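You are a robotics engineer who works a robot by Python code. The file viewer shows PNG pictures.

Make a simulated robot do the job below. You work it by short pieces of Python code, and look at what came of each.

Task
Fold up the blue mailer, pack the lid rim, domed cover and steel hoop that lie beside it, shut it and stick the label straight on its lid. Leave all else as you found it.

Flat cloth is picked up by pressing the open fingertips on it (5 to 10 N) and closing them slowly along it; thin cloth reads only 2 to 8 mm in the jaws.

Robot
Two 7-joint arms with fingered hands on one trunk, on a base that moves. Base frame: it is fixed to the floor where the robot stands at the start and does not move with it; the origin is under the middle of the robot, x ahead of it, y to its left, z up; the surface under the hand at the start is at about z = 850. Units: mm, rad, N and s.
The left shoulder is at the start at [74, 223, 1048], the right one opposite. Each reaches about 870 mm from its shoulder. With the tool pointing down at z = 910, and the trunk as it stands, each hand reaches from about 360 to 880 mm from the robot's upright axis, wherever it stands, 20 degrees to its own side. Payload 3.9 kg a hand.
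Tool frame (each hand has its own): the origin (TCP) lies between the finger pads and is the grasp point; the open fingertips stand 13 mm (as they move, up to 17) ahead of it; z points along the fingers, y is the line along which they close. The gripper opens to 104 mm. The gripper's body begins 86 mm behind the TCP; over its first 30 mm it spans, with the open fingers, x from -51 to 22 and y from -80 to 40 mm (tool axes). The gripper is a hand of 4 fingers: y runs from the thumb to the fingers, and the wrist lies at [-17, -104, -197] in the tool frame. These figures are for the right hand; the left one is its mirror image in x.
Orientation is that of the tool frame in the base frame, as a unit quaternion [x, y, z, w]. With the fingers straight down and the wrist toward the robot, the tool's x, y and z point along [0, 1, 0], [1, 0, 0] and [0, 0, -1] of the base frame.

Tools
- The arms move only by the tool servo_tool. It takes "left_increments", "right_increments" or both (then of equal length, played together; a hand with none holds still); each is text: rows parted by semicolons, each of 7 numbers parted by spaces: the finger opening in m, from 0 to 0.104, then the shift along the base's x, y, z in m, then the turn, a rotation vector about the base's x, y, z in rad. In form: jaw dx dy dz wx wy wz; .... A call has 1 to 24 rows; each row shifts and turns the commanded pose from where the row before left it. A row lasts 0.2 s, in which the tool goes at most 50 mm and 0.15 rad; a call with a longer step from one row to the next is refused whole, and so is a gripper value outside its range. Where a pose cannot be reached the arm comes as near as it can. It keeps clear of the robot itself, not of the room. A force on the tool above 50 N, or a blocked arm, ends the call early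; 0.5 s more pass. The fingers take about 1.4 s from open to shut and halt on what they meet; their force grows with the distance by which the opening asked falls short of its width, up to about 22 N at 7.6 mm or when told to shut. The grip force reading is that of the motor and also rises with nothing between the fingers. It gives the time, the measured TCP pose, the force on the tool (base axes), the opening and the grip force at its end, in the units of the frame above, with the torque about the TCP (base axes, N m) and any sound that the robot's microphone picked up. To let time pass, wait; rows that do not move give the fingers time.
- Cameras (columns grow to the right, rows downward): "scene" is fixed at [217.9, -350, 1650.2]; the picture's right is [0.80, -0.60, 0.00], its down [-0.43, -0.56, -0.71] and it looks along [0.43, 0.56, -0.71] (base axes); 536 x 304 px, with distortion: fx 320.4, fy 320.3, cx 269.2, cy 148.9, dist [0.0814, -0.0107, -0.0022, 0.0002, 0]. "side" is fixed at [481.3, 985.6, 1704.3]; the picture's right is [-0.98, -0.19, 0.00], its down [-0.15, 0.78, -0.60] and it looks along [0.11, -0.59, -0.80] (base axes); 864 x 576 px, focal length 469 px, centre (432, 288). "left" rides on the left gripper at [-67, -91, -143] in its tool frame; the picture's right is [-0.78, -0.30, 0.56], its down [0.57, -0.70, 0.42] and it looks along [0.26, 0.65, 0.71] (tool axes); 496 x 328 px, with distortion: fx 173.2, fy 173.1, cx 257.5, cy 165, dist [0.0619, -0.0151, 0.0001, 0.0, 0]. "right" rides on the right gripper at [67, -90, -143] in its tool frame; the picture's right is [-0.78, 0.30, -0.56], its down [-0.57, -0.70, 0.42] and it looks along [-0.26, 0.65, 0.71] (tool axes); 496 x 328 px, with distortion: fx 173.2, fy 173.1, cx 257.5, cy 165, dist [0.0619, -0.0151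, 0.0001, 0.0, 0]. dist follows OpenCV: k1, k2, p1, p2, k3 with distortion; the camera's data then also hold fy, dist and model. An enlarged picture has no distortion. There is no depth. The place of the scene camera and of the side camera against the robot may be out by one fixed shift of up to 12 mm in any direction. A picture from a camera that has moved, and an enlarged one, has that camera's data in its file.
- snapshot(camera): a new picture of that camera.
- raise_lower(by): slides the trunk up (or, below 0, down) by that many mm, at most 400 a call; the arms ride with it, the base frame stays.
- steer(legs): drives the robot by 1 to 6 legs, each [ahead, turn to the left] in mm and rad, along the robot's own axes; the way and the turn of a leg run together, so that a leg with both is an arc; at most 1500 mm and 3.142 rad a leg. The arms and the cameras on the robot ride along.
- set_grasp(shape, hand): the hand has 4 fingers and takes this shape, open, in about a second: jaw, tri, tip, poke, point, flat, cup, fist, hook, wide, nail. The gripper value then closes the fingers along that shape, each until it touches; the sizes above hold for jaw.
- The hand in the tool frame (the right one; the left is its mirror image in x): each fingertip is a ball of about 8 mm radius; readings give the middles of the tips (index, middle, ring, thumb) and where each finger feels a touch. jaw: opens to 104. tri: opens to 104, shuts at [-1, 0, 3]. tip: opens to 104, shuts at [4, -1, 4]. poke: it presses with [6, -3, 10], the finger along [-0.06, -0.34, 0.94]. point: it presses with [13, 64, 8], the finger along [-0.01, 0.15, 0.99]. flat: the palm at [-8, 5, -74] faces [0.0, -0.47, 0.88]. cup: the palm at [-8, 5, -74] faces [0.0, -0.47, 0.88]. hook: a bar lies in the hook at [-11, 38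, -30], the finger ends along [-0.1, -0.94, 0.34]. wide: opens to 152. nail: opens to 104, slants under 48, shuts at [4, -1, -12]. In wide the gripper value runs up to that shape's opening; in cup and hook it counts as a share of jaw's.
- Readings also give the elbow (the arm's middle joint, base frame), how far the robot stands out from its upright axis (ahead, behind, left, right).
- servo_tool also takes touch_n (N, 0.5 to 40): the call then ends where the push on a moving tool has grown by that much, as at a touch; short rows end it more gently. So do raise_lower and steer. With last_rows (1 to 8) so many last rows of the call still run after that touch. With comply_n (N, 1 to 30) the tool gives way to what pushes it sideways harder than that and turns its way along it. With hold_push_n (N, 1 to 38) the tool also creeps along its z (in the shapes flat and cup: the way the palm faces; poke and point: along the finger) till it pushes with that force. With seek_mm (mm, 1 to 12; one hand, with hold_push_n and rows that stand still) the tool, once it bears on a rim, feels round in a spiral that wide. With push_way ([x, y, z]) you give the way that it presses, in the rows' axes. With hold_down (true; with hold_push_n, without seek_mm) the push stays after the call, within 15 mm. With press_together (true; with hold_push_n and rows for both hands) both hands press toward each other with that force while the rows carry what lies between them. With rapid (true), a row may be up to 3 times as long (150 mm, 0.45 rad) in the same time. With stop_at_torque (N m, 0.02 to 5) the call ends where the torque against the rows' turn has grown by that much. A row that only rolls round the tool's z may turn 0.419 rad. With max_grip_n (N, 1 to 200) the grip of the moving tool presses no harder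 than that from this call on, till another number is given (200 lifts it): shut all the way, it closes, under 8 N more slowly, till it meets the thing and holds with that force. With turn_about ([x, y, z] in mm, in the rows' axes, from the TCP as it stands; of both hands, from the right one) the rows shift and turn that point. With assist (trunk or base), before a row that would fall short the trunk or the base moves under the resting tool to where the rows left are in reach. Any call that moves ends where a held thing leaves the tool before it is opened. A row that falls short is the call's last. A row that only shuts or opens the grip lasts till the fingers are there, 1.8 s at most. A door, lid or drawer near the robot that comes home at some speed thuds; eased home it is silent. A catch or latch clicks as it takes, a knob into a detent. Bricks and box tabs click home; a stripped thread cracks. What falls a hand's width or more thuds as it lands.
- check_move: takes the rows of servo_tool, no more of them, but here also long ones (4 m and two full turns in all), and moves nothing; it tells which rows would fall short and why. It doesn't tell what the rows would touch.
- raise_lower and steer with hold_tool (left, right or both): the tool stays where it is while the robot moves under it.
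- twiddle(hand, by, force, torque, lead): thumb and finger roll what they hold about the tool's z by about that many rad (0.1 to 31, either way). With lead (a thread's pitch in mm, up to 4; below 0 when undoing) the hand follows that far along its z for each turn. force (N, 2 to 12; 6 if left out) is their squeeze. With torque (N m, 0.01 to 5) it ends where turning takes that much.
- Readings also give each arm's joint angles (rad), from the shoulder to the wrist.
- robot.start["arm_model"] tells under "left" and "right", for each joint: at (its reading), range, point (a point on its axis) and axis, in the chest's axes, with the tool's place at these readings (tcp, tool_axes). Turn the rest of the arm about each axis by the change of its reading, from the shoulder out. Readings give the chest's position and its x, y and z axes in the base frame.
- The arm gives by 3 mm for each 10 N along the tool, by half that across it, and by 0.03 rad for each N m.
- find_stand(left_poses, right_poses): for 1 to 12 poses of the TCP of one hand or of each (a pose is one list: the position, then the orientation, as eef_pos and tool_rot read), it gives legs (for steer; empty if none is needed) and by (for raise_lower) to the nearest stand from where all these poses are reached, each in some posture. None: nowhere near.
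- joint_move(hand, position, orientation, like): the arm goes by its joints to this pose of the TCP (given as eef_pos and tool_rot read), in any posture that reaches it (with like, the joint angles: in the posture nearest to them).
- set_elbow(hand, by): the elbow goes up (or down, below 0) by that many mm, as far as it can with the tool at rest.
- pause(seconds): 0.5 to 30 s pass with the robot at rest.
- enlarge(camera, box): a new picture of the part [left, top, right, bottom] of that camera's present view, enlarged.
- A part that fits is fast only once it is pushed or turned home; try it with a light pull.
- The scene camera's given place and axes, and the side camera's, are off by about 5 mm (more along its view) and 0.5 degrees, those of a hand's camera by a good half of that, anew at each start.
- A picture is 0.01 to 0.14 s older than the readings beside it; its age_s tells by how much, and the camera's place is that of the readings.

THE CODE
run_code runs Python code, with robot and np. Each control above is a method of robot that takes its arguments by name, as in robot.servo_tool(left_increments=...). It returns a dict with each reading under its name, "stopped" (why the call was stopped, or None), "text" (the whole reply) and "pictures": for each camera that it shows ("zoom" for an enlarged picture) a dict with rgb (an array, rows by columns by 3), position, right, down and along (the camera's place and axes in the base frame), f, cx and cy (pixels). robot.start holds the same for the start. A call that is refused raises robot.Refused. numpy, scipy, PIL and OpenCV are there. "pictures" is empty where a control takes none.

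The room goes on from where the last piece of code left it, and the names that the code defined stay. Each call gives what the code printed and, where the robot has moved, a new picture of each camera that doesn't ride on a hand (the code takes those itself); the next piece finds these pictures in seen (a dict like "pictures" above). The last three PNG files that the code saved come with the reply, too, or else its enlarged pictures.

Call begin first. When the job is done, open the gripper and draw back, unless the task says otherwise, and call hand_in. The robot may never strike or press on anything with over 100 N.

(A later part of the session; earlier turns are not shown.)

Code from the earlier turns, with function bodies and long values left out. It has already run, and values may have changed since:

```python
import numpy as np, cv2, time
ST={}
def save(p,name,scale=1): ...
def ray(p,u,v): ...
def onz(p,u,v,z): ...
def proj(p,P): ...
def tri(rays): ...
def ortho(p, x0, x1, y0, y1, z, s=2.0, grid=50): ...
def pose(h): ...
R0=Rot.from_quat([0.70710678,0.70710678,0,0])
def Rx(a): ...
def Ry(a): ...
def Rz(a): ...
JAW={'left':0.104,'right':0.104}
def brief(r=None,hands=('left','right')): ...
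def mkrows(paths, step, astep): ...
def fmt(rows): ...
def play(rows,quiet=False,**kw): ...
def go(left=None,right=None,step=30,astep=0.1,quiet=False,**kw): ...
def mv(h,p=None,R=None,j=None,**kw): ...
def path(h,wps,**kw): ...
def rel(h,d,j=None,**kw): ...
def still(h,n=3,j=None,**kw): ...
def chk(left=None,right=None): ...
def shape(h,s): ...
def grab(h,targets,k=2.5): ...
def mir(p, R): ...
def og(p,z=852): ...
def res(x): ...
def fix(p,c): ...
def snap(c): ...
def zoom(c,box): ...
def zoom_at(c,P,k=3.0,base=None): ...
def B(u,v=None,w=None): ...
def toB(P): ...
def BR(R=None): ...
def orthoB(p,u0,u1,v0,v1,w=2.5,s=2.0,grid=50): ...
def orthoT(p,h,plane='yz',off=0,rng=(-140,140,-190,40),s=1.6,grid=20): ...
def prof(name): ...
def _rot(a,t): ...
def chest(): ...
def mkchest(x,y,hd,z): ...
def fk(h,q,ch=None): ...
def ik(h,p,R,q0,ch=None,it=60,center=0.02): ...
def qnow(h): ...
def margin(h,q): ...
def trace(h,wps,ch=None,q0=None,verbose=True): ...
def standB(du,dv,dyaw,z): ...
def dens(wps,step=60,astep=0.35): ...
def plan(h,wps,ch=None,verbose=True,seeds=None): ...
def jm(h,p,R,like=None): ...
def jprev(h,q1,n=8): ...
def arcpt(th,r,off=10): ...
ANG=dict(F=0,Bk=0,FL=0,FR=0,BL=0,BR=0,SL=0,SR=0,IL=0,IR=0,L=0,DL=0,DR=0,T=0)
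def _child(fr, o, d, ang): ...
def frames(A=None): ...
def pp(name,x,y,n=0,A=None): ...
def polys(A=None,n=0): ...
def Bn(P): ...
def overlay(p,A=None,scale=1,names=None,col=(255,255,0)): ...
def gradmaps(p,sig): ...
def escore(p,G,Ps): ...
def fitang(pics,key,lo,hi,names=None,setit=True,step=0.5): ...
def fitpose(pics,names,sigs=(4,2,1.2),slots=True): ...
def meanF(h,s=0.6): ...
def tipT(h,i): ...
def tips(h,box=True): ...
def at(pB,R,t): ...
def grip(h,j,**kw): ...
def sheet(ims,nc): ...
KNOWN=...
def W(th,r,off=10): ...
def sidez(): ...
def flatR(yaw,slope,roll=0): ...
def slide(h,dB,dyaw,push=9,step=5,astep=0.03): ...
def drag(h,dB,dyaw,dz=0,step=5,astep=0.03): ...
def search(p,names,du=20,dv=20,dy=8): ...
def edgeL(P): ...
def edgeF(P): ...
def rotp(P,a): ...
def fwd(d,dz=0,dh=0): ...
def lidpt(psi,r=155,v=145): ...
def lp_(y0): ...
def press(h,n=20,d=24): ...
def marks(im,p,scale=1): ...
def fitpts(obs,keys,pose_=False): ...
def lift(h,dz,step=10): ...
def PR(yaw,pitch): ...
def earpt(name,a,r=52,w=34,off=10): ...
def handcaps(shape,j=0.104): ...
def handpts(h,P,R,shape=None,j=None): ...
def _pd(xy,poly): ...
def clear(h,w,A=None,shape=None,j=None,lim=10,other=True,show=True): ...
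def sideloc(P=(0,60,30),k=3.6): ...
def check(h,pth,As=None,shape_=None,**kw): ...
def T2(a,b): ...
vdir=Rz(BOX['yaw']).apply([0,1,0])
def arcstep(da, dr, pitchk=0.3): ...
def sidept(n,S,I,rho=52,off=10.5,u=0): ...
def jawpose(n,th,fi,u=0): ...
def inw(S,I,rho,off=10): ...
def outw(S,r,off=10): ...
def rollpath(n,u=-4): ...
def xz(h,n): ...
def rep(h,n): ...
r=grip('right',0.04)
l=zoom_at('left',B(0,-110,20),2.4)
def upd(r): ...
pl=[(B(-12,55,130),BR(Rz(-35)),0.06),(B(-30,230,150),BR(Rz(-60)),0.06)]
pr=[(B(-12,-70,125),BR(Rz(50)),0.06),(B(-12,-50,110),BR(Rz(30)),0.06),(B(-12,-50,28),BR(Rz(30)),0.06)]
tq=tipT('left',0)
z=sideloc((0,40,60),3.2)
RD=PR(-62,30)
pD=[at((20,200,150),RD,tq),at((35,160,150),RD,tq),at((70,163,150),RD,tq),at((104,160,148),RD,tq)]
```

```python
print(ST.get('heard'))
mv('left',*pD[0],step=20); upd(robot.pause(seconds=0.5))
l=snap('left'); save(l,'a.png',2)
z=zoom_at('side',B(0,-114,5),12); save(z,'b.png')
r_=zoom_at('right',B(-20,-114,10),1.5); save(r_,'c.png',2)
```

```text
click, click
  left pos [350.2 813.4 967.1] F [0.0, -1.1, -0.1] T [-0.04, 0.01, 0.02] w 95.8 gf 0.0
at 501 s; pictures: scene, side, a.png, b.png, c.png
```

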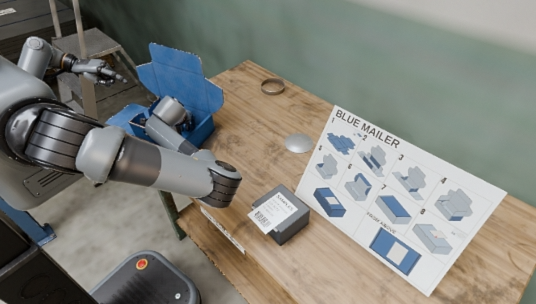

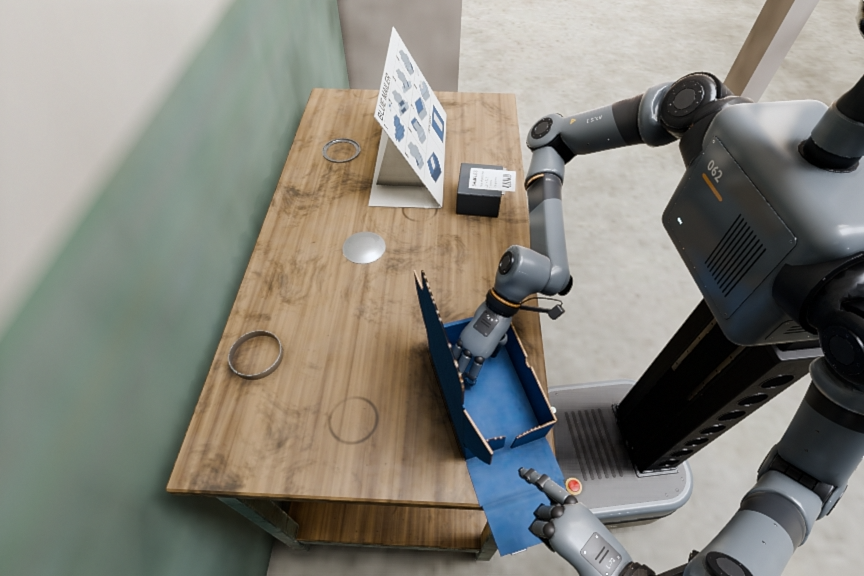

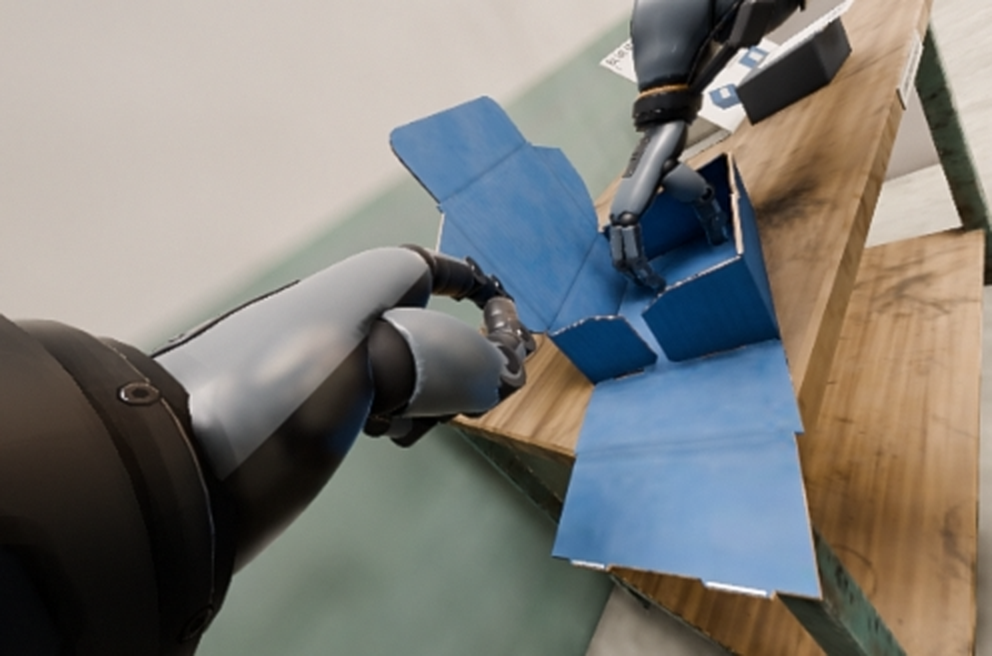

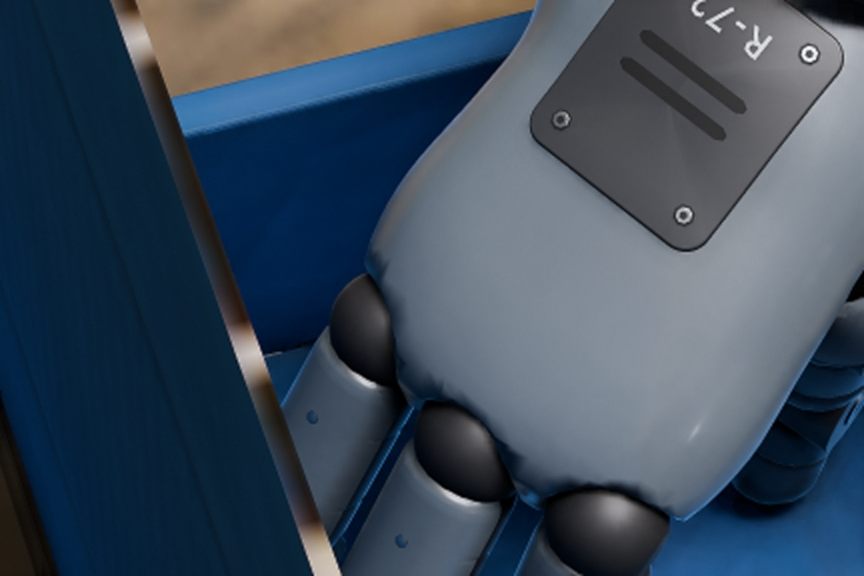

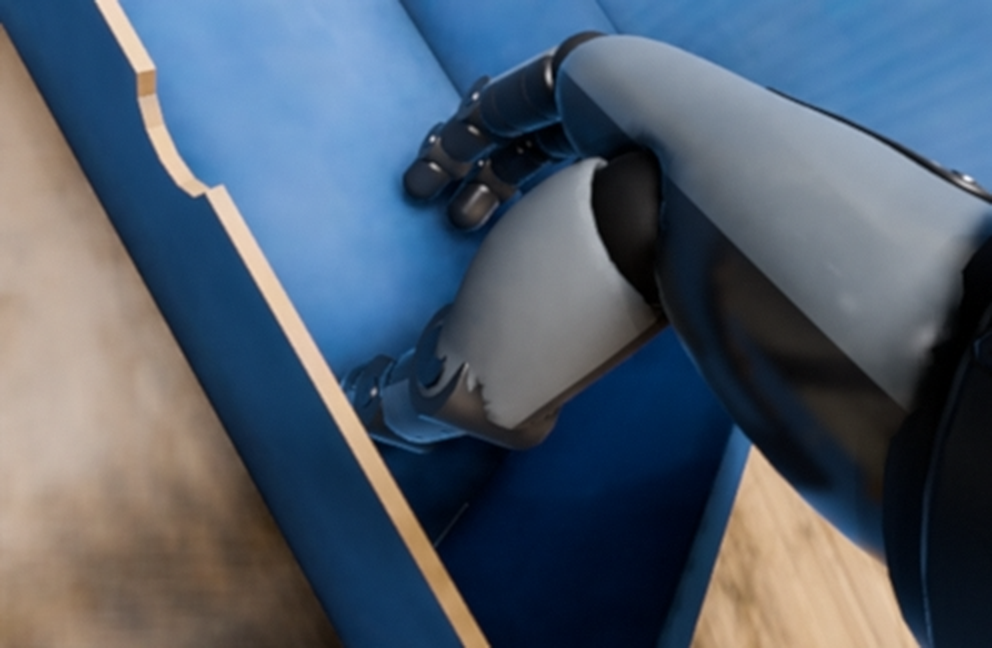

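```python
ANG.update(Bk=87.3)
path('left',pD[1:],step=7); print(meanF('left'),tips('left')[0])
z=sideloc((50,120,120),4.5); save(z,'b.png')
path('left',[at((60,163,150),RD,tq),at((30,200,150),RD,tq)],step=10); upd(robot.pause(seconds=0.8))
z=sideloc((50,120,120),4.5); l=snap('right'); ANG['DL']=3; save(overlay(z),'a.png'); save(overlay(l,scale=2),'c.png')
```

```text
left pos [440.  817.6 967.2] F [-1.6, -1.1, -1.4] T [0.02, -0.05, -0.08] w 95.8 gf 0.1
(array([-2.1,  1. , -0.2]), [[-8.4, 69.7, 6.1], None, None, None]) [103.7 161.8 147.2]
  left pos [360.2 818.4 967.3] F [-0.2, 0.8, 0.6] T [-0.02, -0.01, -0.01] w 0.2 gf 0.1
at 509 s; pictures: scene, side, b.png, a.png, c.png
```

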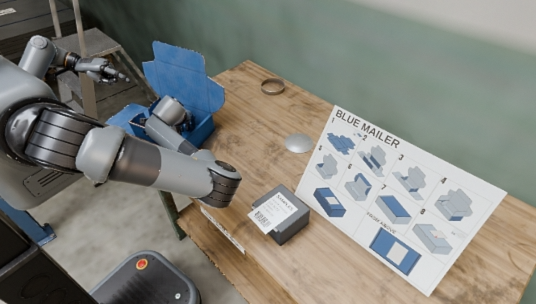

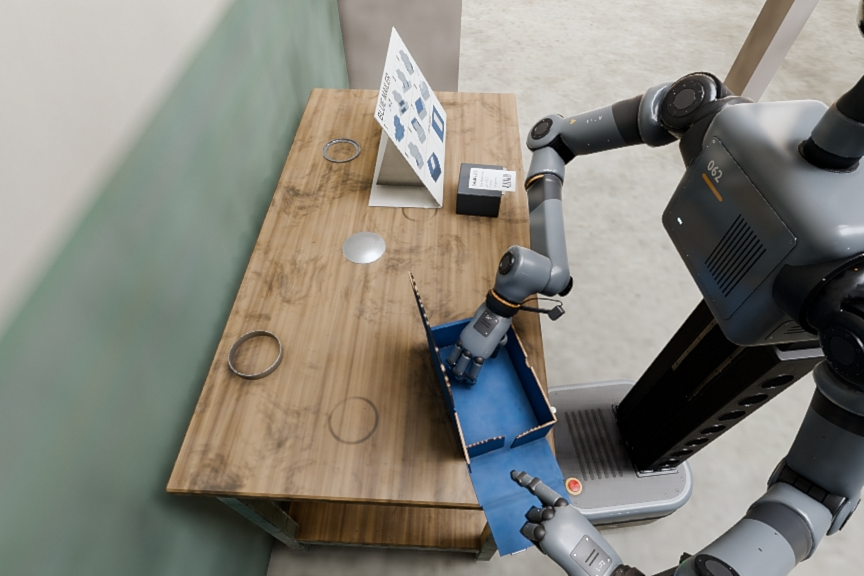

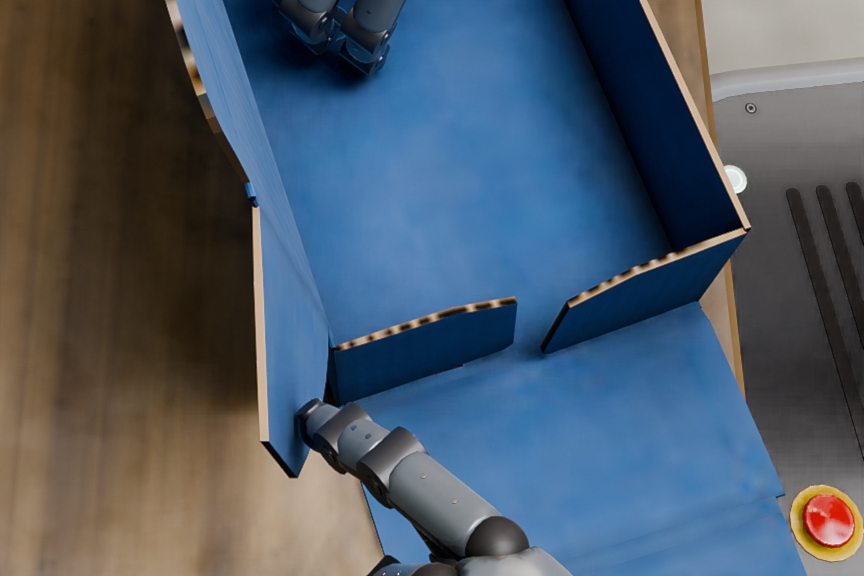

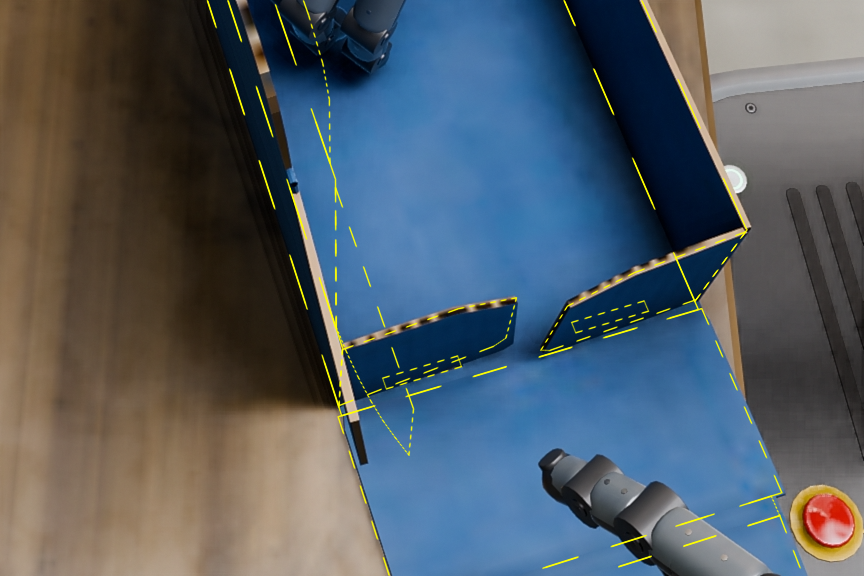

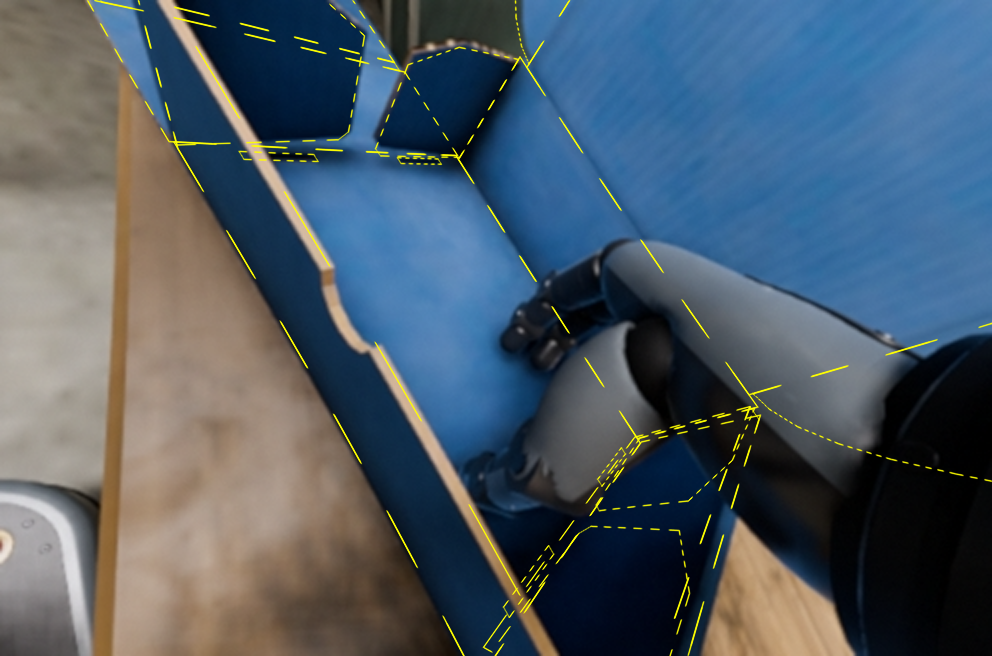

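```python
fitpts([(z,1,355,419,'DL',65.5,-119),(z,1,365,463,'DL',65.5,-65),(z,1,293,186,'L',150,110.5)],['L','DL'])
mv('left',*at((0,330,90),PR(-80,25),tq),step=25)
shape('left','flat'); upd(robot.pause(seconds=0.6)); tm=tipT('left',1); print(tm, edgeL(B(0,275,0)),edgeL(B(35,275,0)),edgeL(B(-35,275,0)))
def RSl(s): return flatR(-90,s)
pA=[at((0,320,30),RSl(25),tm),at((0,305,-24),RSl(25),tm),at((0,262,-24),RSl(25),tm),at((0,260,0),RSl(25),tm)]+[at(sidept('L',S,I,rho),RSl(s),tm) for S,I,rho,s in [(10,10,58,27),(22,14,56,30),(35,15,54,35),(50,15,54,40),(70,15,52,45),(82,15,52,45),(90,20,52,45),(90,45,52,45),(90,70,53,45),(90,92,55,45),(90,102,57,45),(90,112,60,45),(90,122,60,45)]]
As=[{},{},{},{'SL':4,'IL':4}]+[{'SL':S,'IL':I} for S,I in [(10,10),(22,14),(35,15),(50,15),(70,15),(82,15),(90,20),(90,45),(90,70),(90,92),(90,102),(90,112),(90,122)]]
ok=check('left',pA,As,lim=5)
```

```text
{'L': -6.0, 'DL': -4.4} res [1. 8. 3. 5. 3. 5.] 
  left pos [284.5 931.8 911.7] F [-1.1, 0.2, -0.3] T [0.01, -0.01, 0.01] w 0.2 gf 0.0
[ 11.2 106.6 -18.5] 52.3125922353575 63.520906551288945 41.104277919425954
     clear
     clear
     IL/middle:1 IL/ring:2 IL/ring_tip:3 IL/index:4
     IL/middle:-7 IL/ring:-4 IL/ring_tip:-3 IL/middle_tip:-3 IL/index:-2 IL/index_tip:-1
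     IL/middle:-6 IL/middle_tip:-5 IL/ring_tip:-3 IL/index_tip:0 IL/ring:1 IL/index:2
     IL/middle:-3 IL/middle_tip:-2 IL/ring_tip:1 IL/ring:3 IL/index_tip:3 IL/index:5
     IL/middle:0 IL/middle_tip:1 IL/ring_tip:3 IL/ring:4
     IL/middle_tip:1 IL/middle:3 IL/ring_tip:5
     IL/middle_tip:1
     IL/middle_tip:1
     IL/middle_tip:1
     IL/middle_tip:1
     IL/middle_tip:1
     IL/middle_tip:1
     IL/middle_tip:1
     IL/middle_tip:1 IL/index_tip:4
     IL/middle_tip:1 IL/index_tip:2 IL/ring_tip:3
every row is in reach
at 512 s; pictures: scene, side
```

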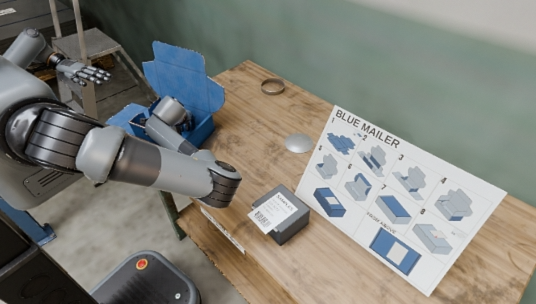

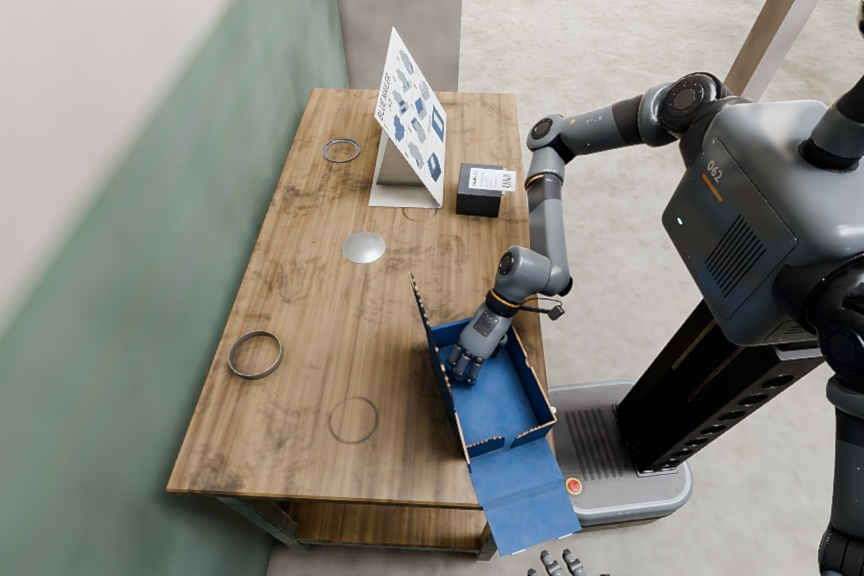

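```python
path('left',pA[:3],step=15)
path('left',pA[3:9],step=8); print(meanF('left'),tips('left')[1])
path('left',pA[9:13],step=7); print(meanF('left'),tips('left')[1])
z=sideloc((0,100,60),5); save(z,'a.png'); save(snap('right'),'b.png',2)
```

```text
left pos [280.  909.6 803.3] F [-0.8, 0.5, -0.2] T [-0.02, 0.02, 0.03] w 96.1 gf 0.1
  left pos [327.6 822.  994.2] F [-0.4, 1.3, 0.6] T [-0.01, -0.01, -0.01] w 96.1 gf 0.0
(array([-0.2,  0.8, -0.2]), [None, [11.1, 114.3, -17.0], None, None]) [  2.6 164.5 128.8]
  left pos [366.1 737.6 974.3] F [-1.0, 0.5, 1.2] T [-0.09, -0.03, 0.03] w 96.1 gf 0.2
(array([0.2, 1.3, 1.1]), [None, [10.0, 113.9, -17.7], None, None]) [ -1.3  68.9 112.4]
at 527 s; pictures: scene, side, a.png, b.png
```

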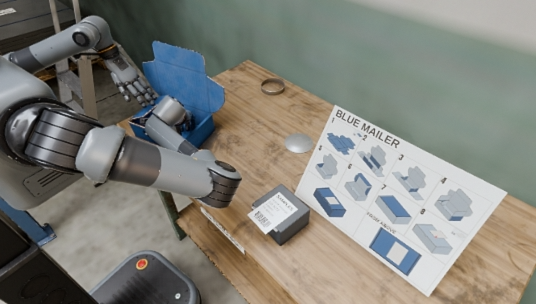

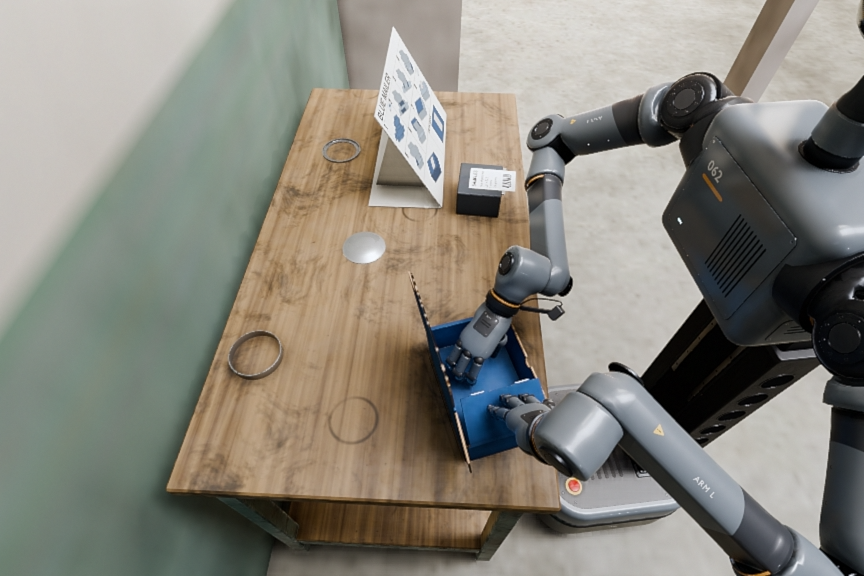

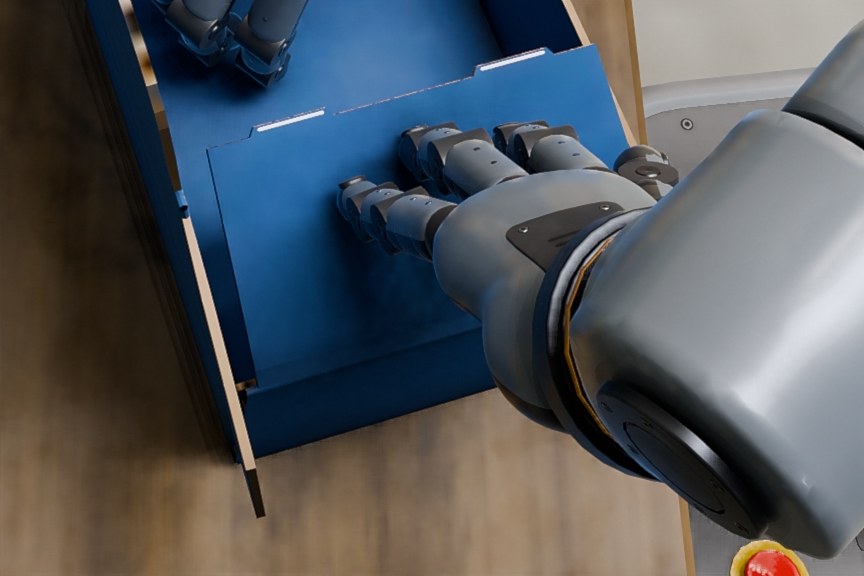

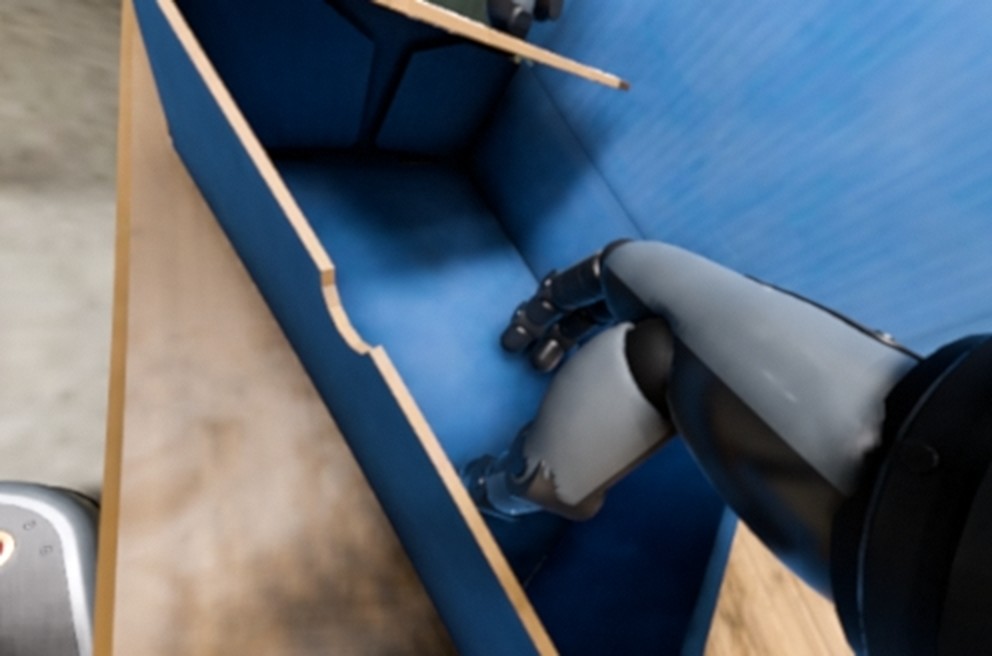

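```python
for w in pA[13:]:
    mv('left',*w,step=5,quiet=True); print(meanF('left'),tips('left')[1])
path('left',[at(sidept('L',S,I,58,14),RSl(45),tm) for S,I in [(90,95),(85,70),(72,55),(58,45),(45,35)]],step=12); upd(robot.pause(seconds=0.8)); print(meanF('left'))
ANG.update(SL=68,IL=77)
shape('left','jaw')
z=sideloc((0,120,60),5); save(overlay(z,names=['SL','IL','PL']),'a.png')
pC,As=rollpath('L'); check('left',pC,As,lim=3)
```

```text
(array([0.1, 0.3, 1.6]), [None, [11.1, 108.9, -14.5], None, None]) [-1.2 60.9 92.7]
(array([-0.5,  0.8,  2. ]), [None, [11.4, 107.0, -12.6], None, None]) [-0.6 59.7 80.6]
(array([ 0.4, -0.8,  1.5]), [None, [11.2, 103.8, -10.8], None, None]) [-0.2 56.2 67.9]
(array([-0.1, -0.2,  1.8]), [None, [10.8, 104.8, -14.6], None, None]) [-0.8 61.1 59. ]
  left pos [310.1 857.4 980.7] F [-0.9, -0.5, -0.6] T [0.02, 0.0, -0.02] w 96.1 gf 0.1
(array([ 0.2, -0.2, -0.2]), None)
     clear
     clear
     FL/thumb_tip:1 SL/thumb_tip:1
     IL/middle_tip:-1 IL/index_tip:-1 SL/thumb_tip:0 FL/thumb_tip:1 IL/ring_tip:2
     IL/middle_tip:-1 SL/thumb_tip:0 IL/index_tip:0 FL/thumb_tip:1 IL/ring_tip:3
     IL/middle_tip:-1 SL/thumb_tip:0 IL/index_tip:0 FL/thumb_tip:1 IL/ring_tip:3
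     IL/middle_tip:-1 IL/index_tip:-1 SL/thumb_tip:0 FL/thumb_tip:1 IL/ring_tip:2
     IL/index_tip:-2 IL/middle_tip:-1 FL/thumb_tip:1 SL/thumb_tip:1 IL/ring_tip:1
     IL/index_tip:-2 IL/middle_tip:-1 FL/thumb_tip:1 SL/thumb_tip:1 IL/ring_tip:1
     IL/middle_tip:-1 IL/index_tip:-1 IL/ring_tip:0 FL/thumb_tip:1 SL/thumb_tip:1
     IL/middle_tip:0 IL/index_tip:0 FL/thumb_tip:1 SL/thumb_tip:1 IL/ring_tip:1
every row is in reach
at 542 s; pictures: scene, side, a.png
```

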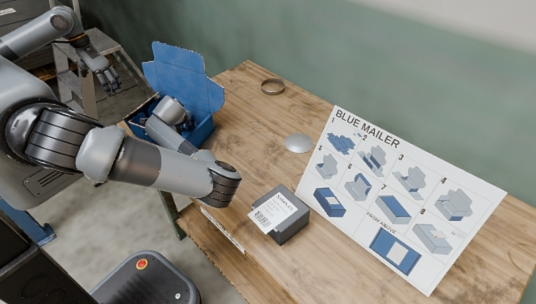

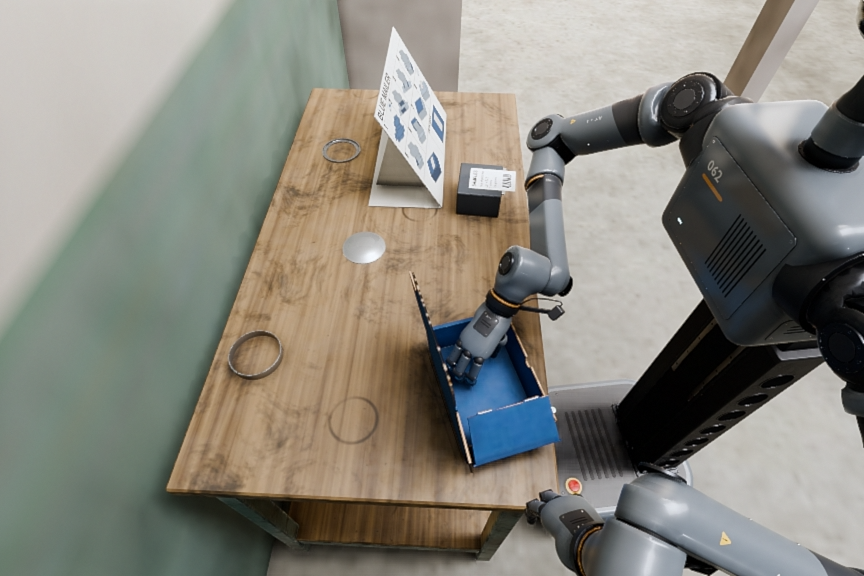

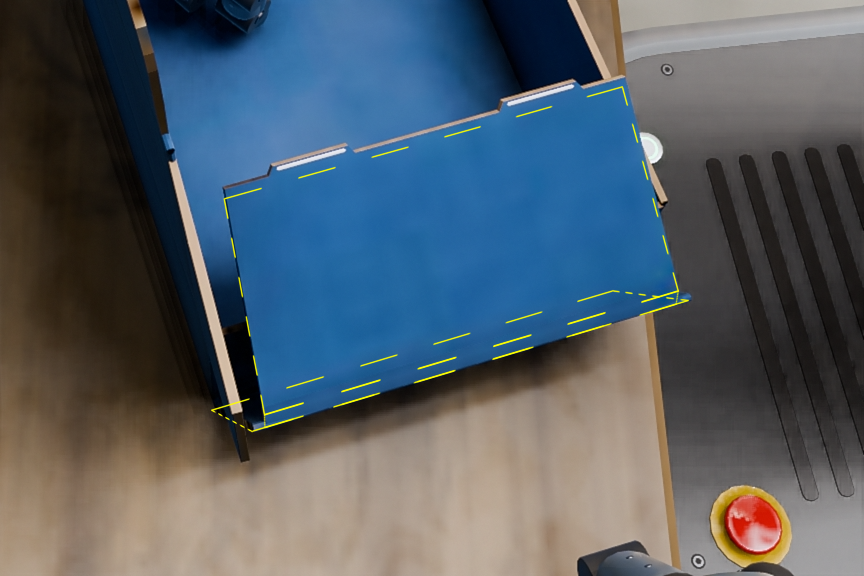

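```python
mv('left',*pC[0],step=15,astep=0.06); path('left',pC[1:3],step=6,astep=0.05); rep('left','L')
path('left',pC[3:6],step=5,astep=0.05); rep('left','L')
grip('left',0.052); rep('left','L')
for w in pC[6:10]:
    r=mv('left',w[0]+vdir*2.5,w[1],min(JAW['left']-0.004,w[2]-0.004),step=3,astep=0.04,quiet=True); upd(robot.pause(seconds=0.5)); rep('left','L')
    if r.get('stopped'): print(r['stopped']); break
l=zoom_at('right',B(0,110,30),2); save(l,'c.png',2)
```

```text
left pos [381.9 719.1 966.5] F [0.8, -0.3, 0.3] T [-0.02, 0.02, 0.04] w 93.5 gf 0.0
  left pos [413.3 664.8 937.9] F [-0.6, 1.4, 0.4] T [0.03, 0.02, 0.03] w 96.1 gf 0.2
[0.1 1.5 0.2] [[76.0, 121.0], [74.0, 121.0], [73.0, 123.0], [-12.0, 48.0]] 93.6 0.2 {'heard': 'click, click'}
  left pos [409.8 668.  911.5] F [0.6, 0.8, 2.4] T [0.0, -0.02, 0.02] w 70.4 gf 4.7
[0.1 0.7 0.6] [[66.0, 70.0], [67.0, 71.0], [61.0, 73.0], [-9.0, 45.0]] 63.0 4.7 {'heard': 'click, click'}
[-0.3  3.1  0.2] [[60.0, 69.0], [62.0, 69.0], [56.0, 71.0], [-6.0, 47.0]] 54.4 4.5 {'heard': 'click, click'}
[-1.6  3.3  4.3] [[59.0, 59.0], [60.0, 59.0], [55.0, 63.0], [-5.0, 46.0]] 49.5 4.2 {'heard': 'click, click'}
[ 0.6 -0.5  2. ] [[50.0, 44.0], [51.0, 44.0], [47.0, 48.0], [-8.0, 40.0]] 43.9 0.2 {'heard': 'click, click'}
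[-0.6 -0.9  1.4] [[41.0, 35.0], [42.0, 35.0], [40.0, 38.0], [-8.0, 37.0]] 35.8 0.0 {'heard': 'click, click'}
[-0.4 -3.8  3.9] [[32.0, 28.0], [32.0, 28.0], [31.0, 33.0], [-6.0, 33.0]] 26.3 3.8 {'heard': 'click, click'}
at 563 s; pictures: scene, side, c.png
```

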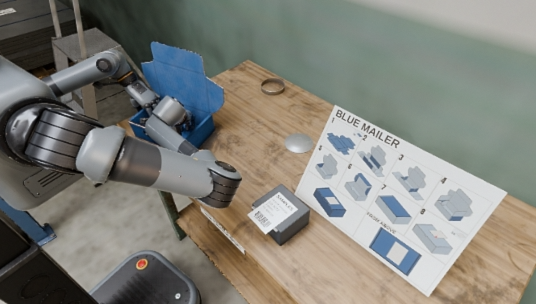

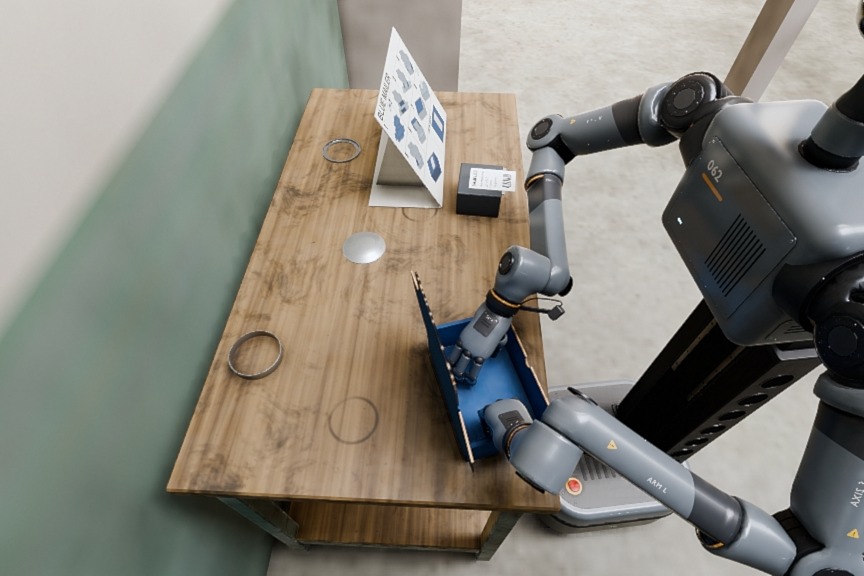

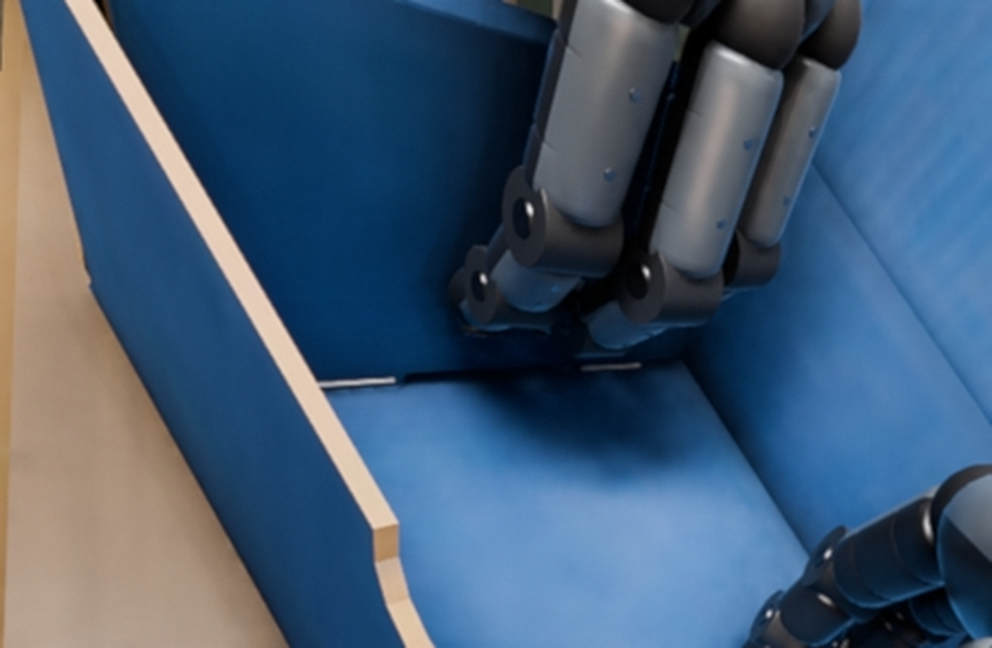

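```python
ST.pop('heard',None)
def rep(h,n): 
    F,t=meanF(h,0.6); print(F,xz(h,n),ST[h+'_grip_width'],ST[h+'_finger_force']); return F
F=np.array([-0.4,-3.8,3.9])
d=vdir*2.5+[0,0,1.0]
for i in range(8):
    rel('left',d,j=0.0,step=1.0,quiet=True); F=rep('left','L')
    d=vdir*np.clip(F[1]*0.4+(1.0 if ST['left_grip_width']>10 else 0),-2,2)+[0,0,np.clip((F[2]-0.5)*0.4,-1.5,1.5)]
    if ST['left_grip_width']<9: break
upd(robot.pause(seconds=1.5)); rep('left','L')
l=zoom_at('right',B(0,114,10),3); save(l,'c.png',2)
```

```text
[ 1.5 -4.4  1.4] [[25.0, 29.0], [27.0, 29.0], [26.0, 33.0], [-7.0, 33.0]] 22.2 21.9
[ 1.8 -3.3  0.7] [[25.0, 29.0], [25.0, 29.0], [25.0, 33.0], [-6.0, 33.0]] 21.4 22.3
[-0.1 -1.9  0.7] [[22.0, 29.0], [22.0, 29.0], [23.0, 32.0], [-6.0, 33.0]] 19.0 21.8
[-0.3  0.8  1.3] [[18.0, 30.0], [20.0, 31.0], [20.0, 32.0], [-5.0, 34.0]] 14.5 21.6
[-0.3  2.8 -1. ] [[16.0, 28.0], [17.0, 28.0], [18.0, 32.0], [-4.0, 31.0]] 11.8 22.4
[ 0.7 -0.7 -1.7] [[16.0, 29.0], [16.0, 29.0], [17.0, 32.0], [-4.0, 32.0]] 11.3 21.4
[-1.1 -2.3  0.1] [[14.0, 28.0], [14.0, 29.0], [15.0, 32.0], [-6.0, 32.0]] 11.4 21.6
[ 0.8 -2.5  0.1] [[15.0, 29.0], [14.0, 29.0], [15.0, 32.0], [-6.0, 32.0]] 11.4 21.8
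[ 1.5 -2.8 -0.2] [[14.0, 29.0], [14.0, 29.0], [15.0, 33.0], [-6.0, 32.0]] 11.3 22.0
at 576 s; pictures: scene, side, c.png
```

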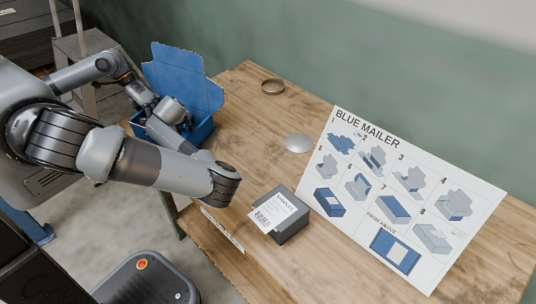

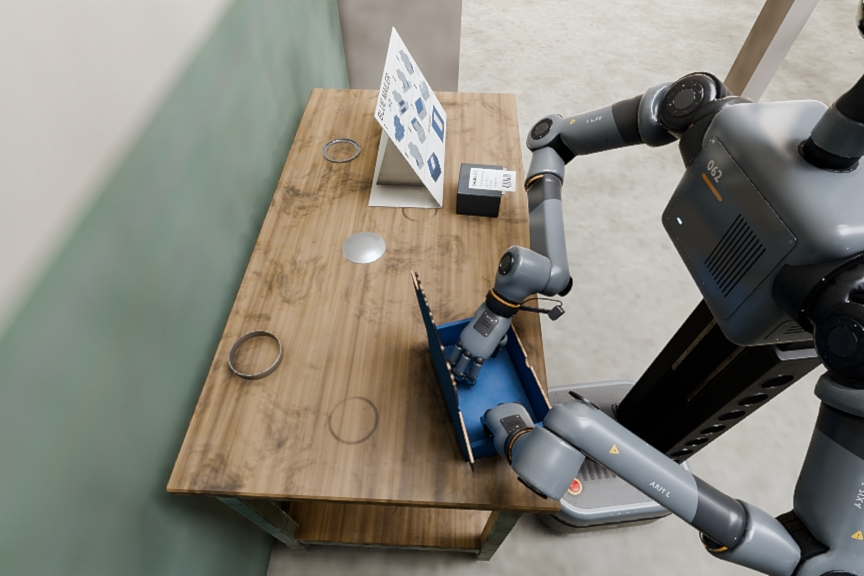

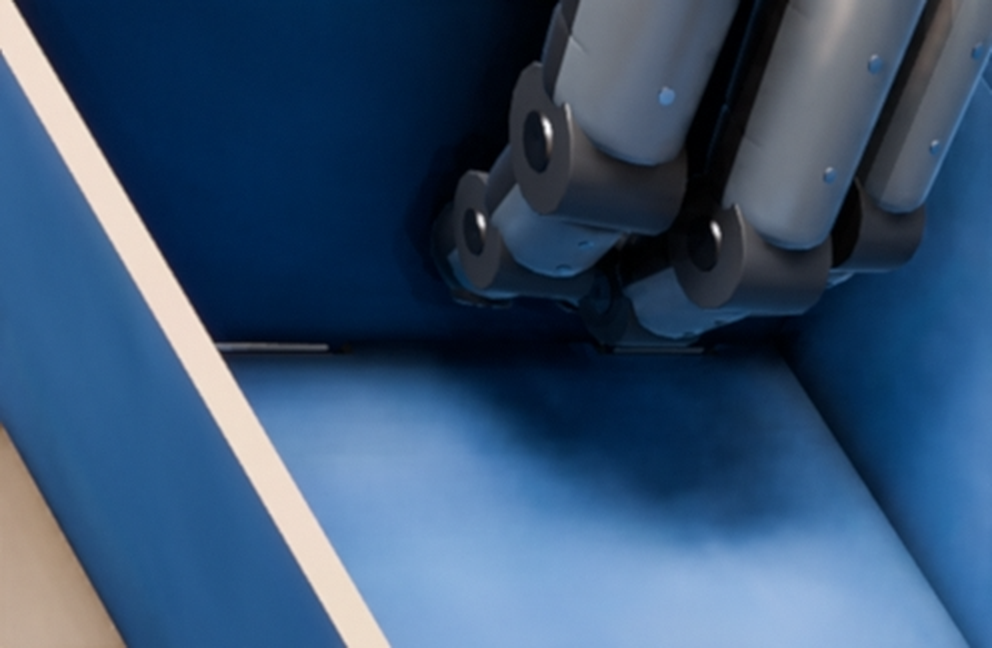

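```python
r=grip('left',0.04); brief(r,['left']); upd(robot.pause(seconds=1)); print(meanF('left'))
mv('left',pose('left')[0]+[0,0,85],step=15); upd(robot.pause(seconds=2))
ANG.update(SL=90,IL=180,FL=90,BL=90)
l=zoom_at('right',B(0,114,10),3); save(l,'a.png',2)
lift('right',25); print('right off'); upd(robot.pause(seconds=2))
l=zoom_at('right',B(0,114,10),3); save(l,'b.png',2)
```

```text
!! heard: click, click
  * heard : click, click
  left pos [398.3 689.6 882.2] F [0.8, -0.5, 1.1] T [-0.02, 0.01, -0.04] w 40.8 gf 0.0
(array([0.2, 0.1, 0.1]), None)
  left pos [397.9 690.5 968.1] F [0.6, 0.5, 0.6] T [-0.01, -0.02, -0.02] w 40.8 gf 0.1
right off
at 586 s; pictures: scene, side, a.png, b.png
```

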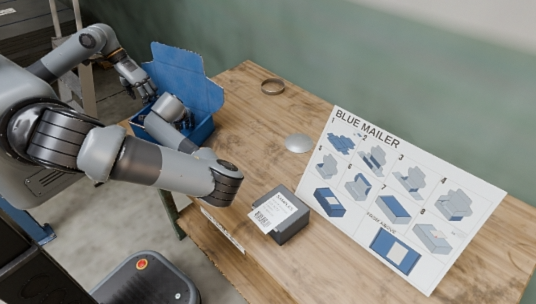

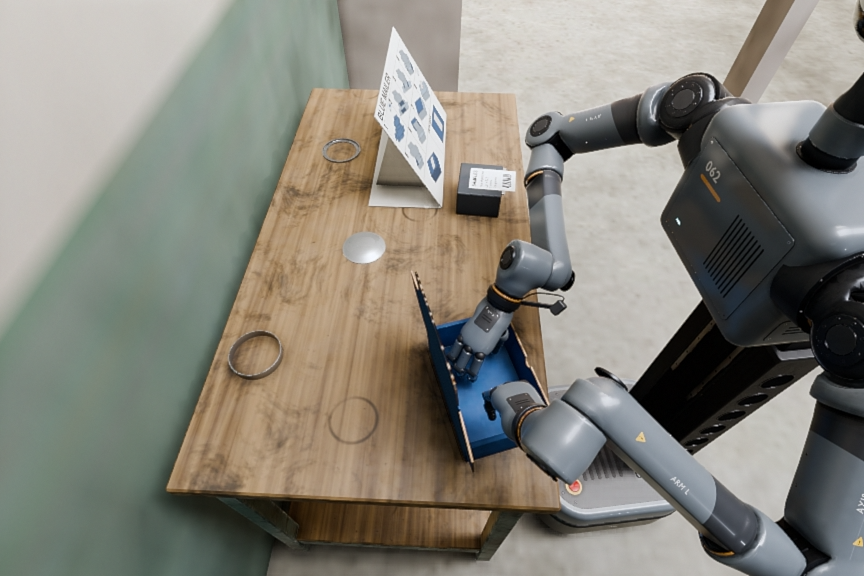

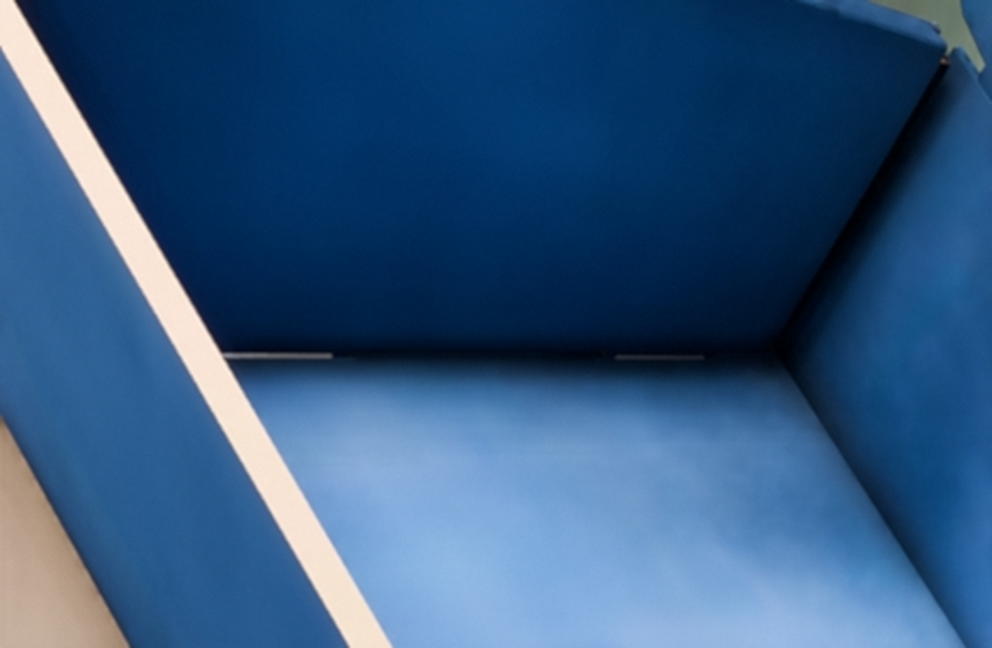

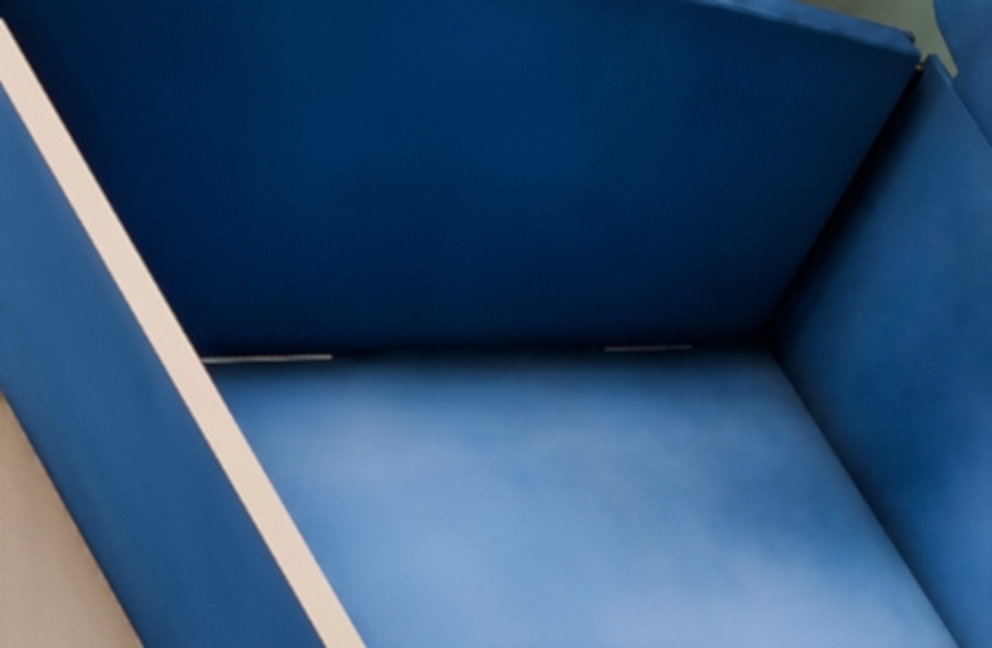

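```python
ST.pop('heard',None)
mv('left',B(-60,260,190),BR(Rz(-50)),0.06,step=25)
pr=[(B(-12,-50,130),BR(Rz(30)),0.06),(B(-40,-230,180),BR(Rz(10)),0.06),(np.array([560,270,1010.]),Rz(-25)*R0,0.06)]
if check('right',pr): path('right',pr,step=25)
upd(robot.pause(seconds=0.5))
r_=snap('right'); save(r_,'a.png',2); DZ1=zoom_at('right',(793,268,858),4); save(DZ1,'b.png',2)
z=sideloc((0,0,40),3.2); fitpose(z,['F','SL','SR','PL','PR'],sigs=(2,1.2),slots=False); save(overlay(z),'c.png')
```

```text
* left hand out of reach, approached as far as the arm can : row 6 (row 6: joint 4, 6 at its end (1 is at the shoulder); short by 20.0 mm and 0.087 rad)
  left pos [ 328.8  754.2 1012.8] F [0.0, 0.0, -0.3] T [0.01, -0.02, 0.0] w 54.3 gf 0.0
     clear
     clear
     clear
every row is in reach
  right pos [ 560.4  269.8 1009.4] F [-0.3, -0.1, 0.1] T [0.02, -0.02, -0.01] w 59.0 gf 0.1
box [457.8 583.9 850.7] yaw 26.64 shift [ 1.2 -0.7] 0.01
at 594 s; pictures: scene, side, a.png, b.png, c.png
```

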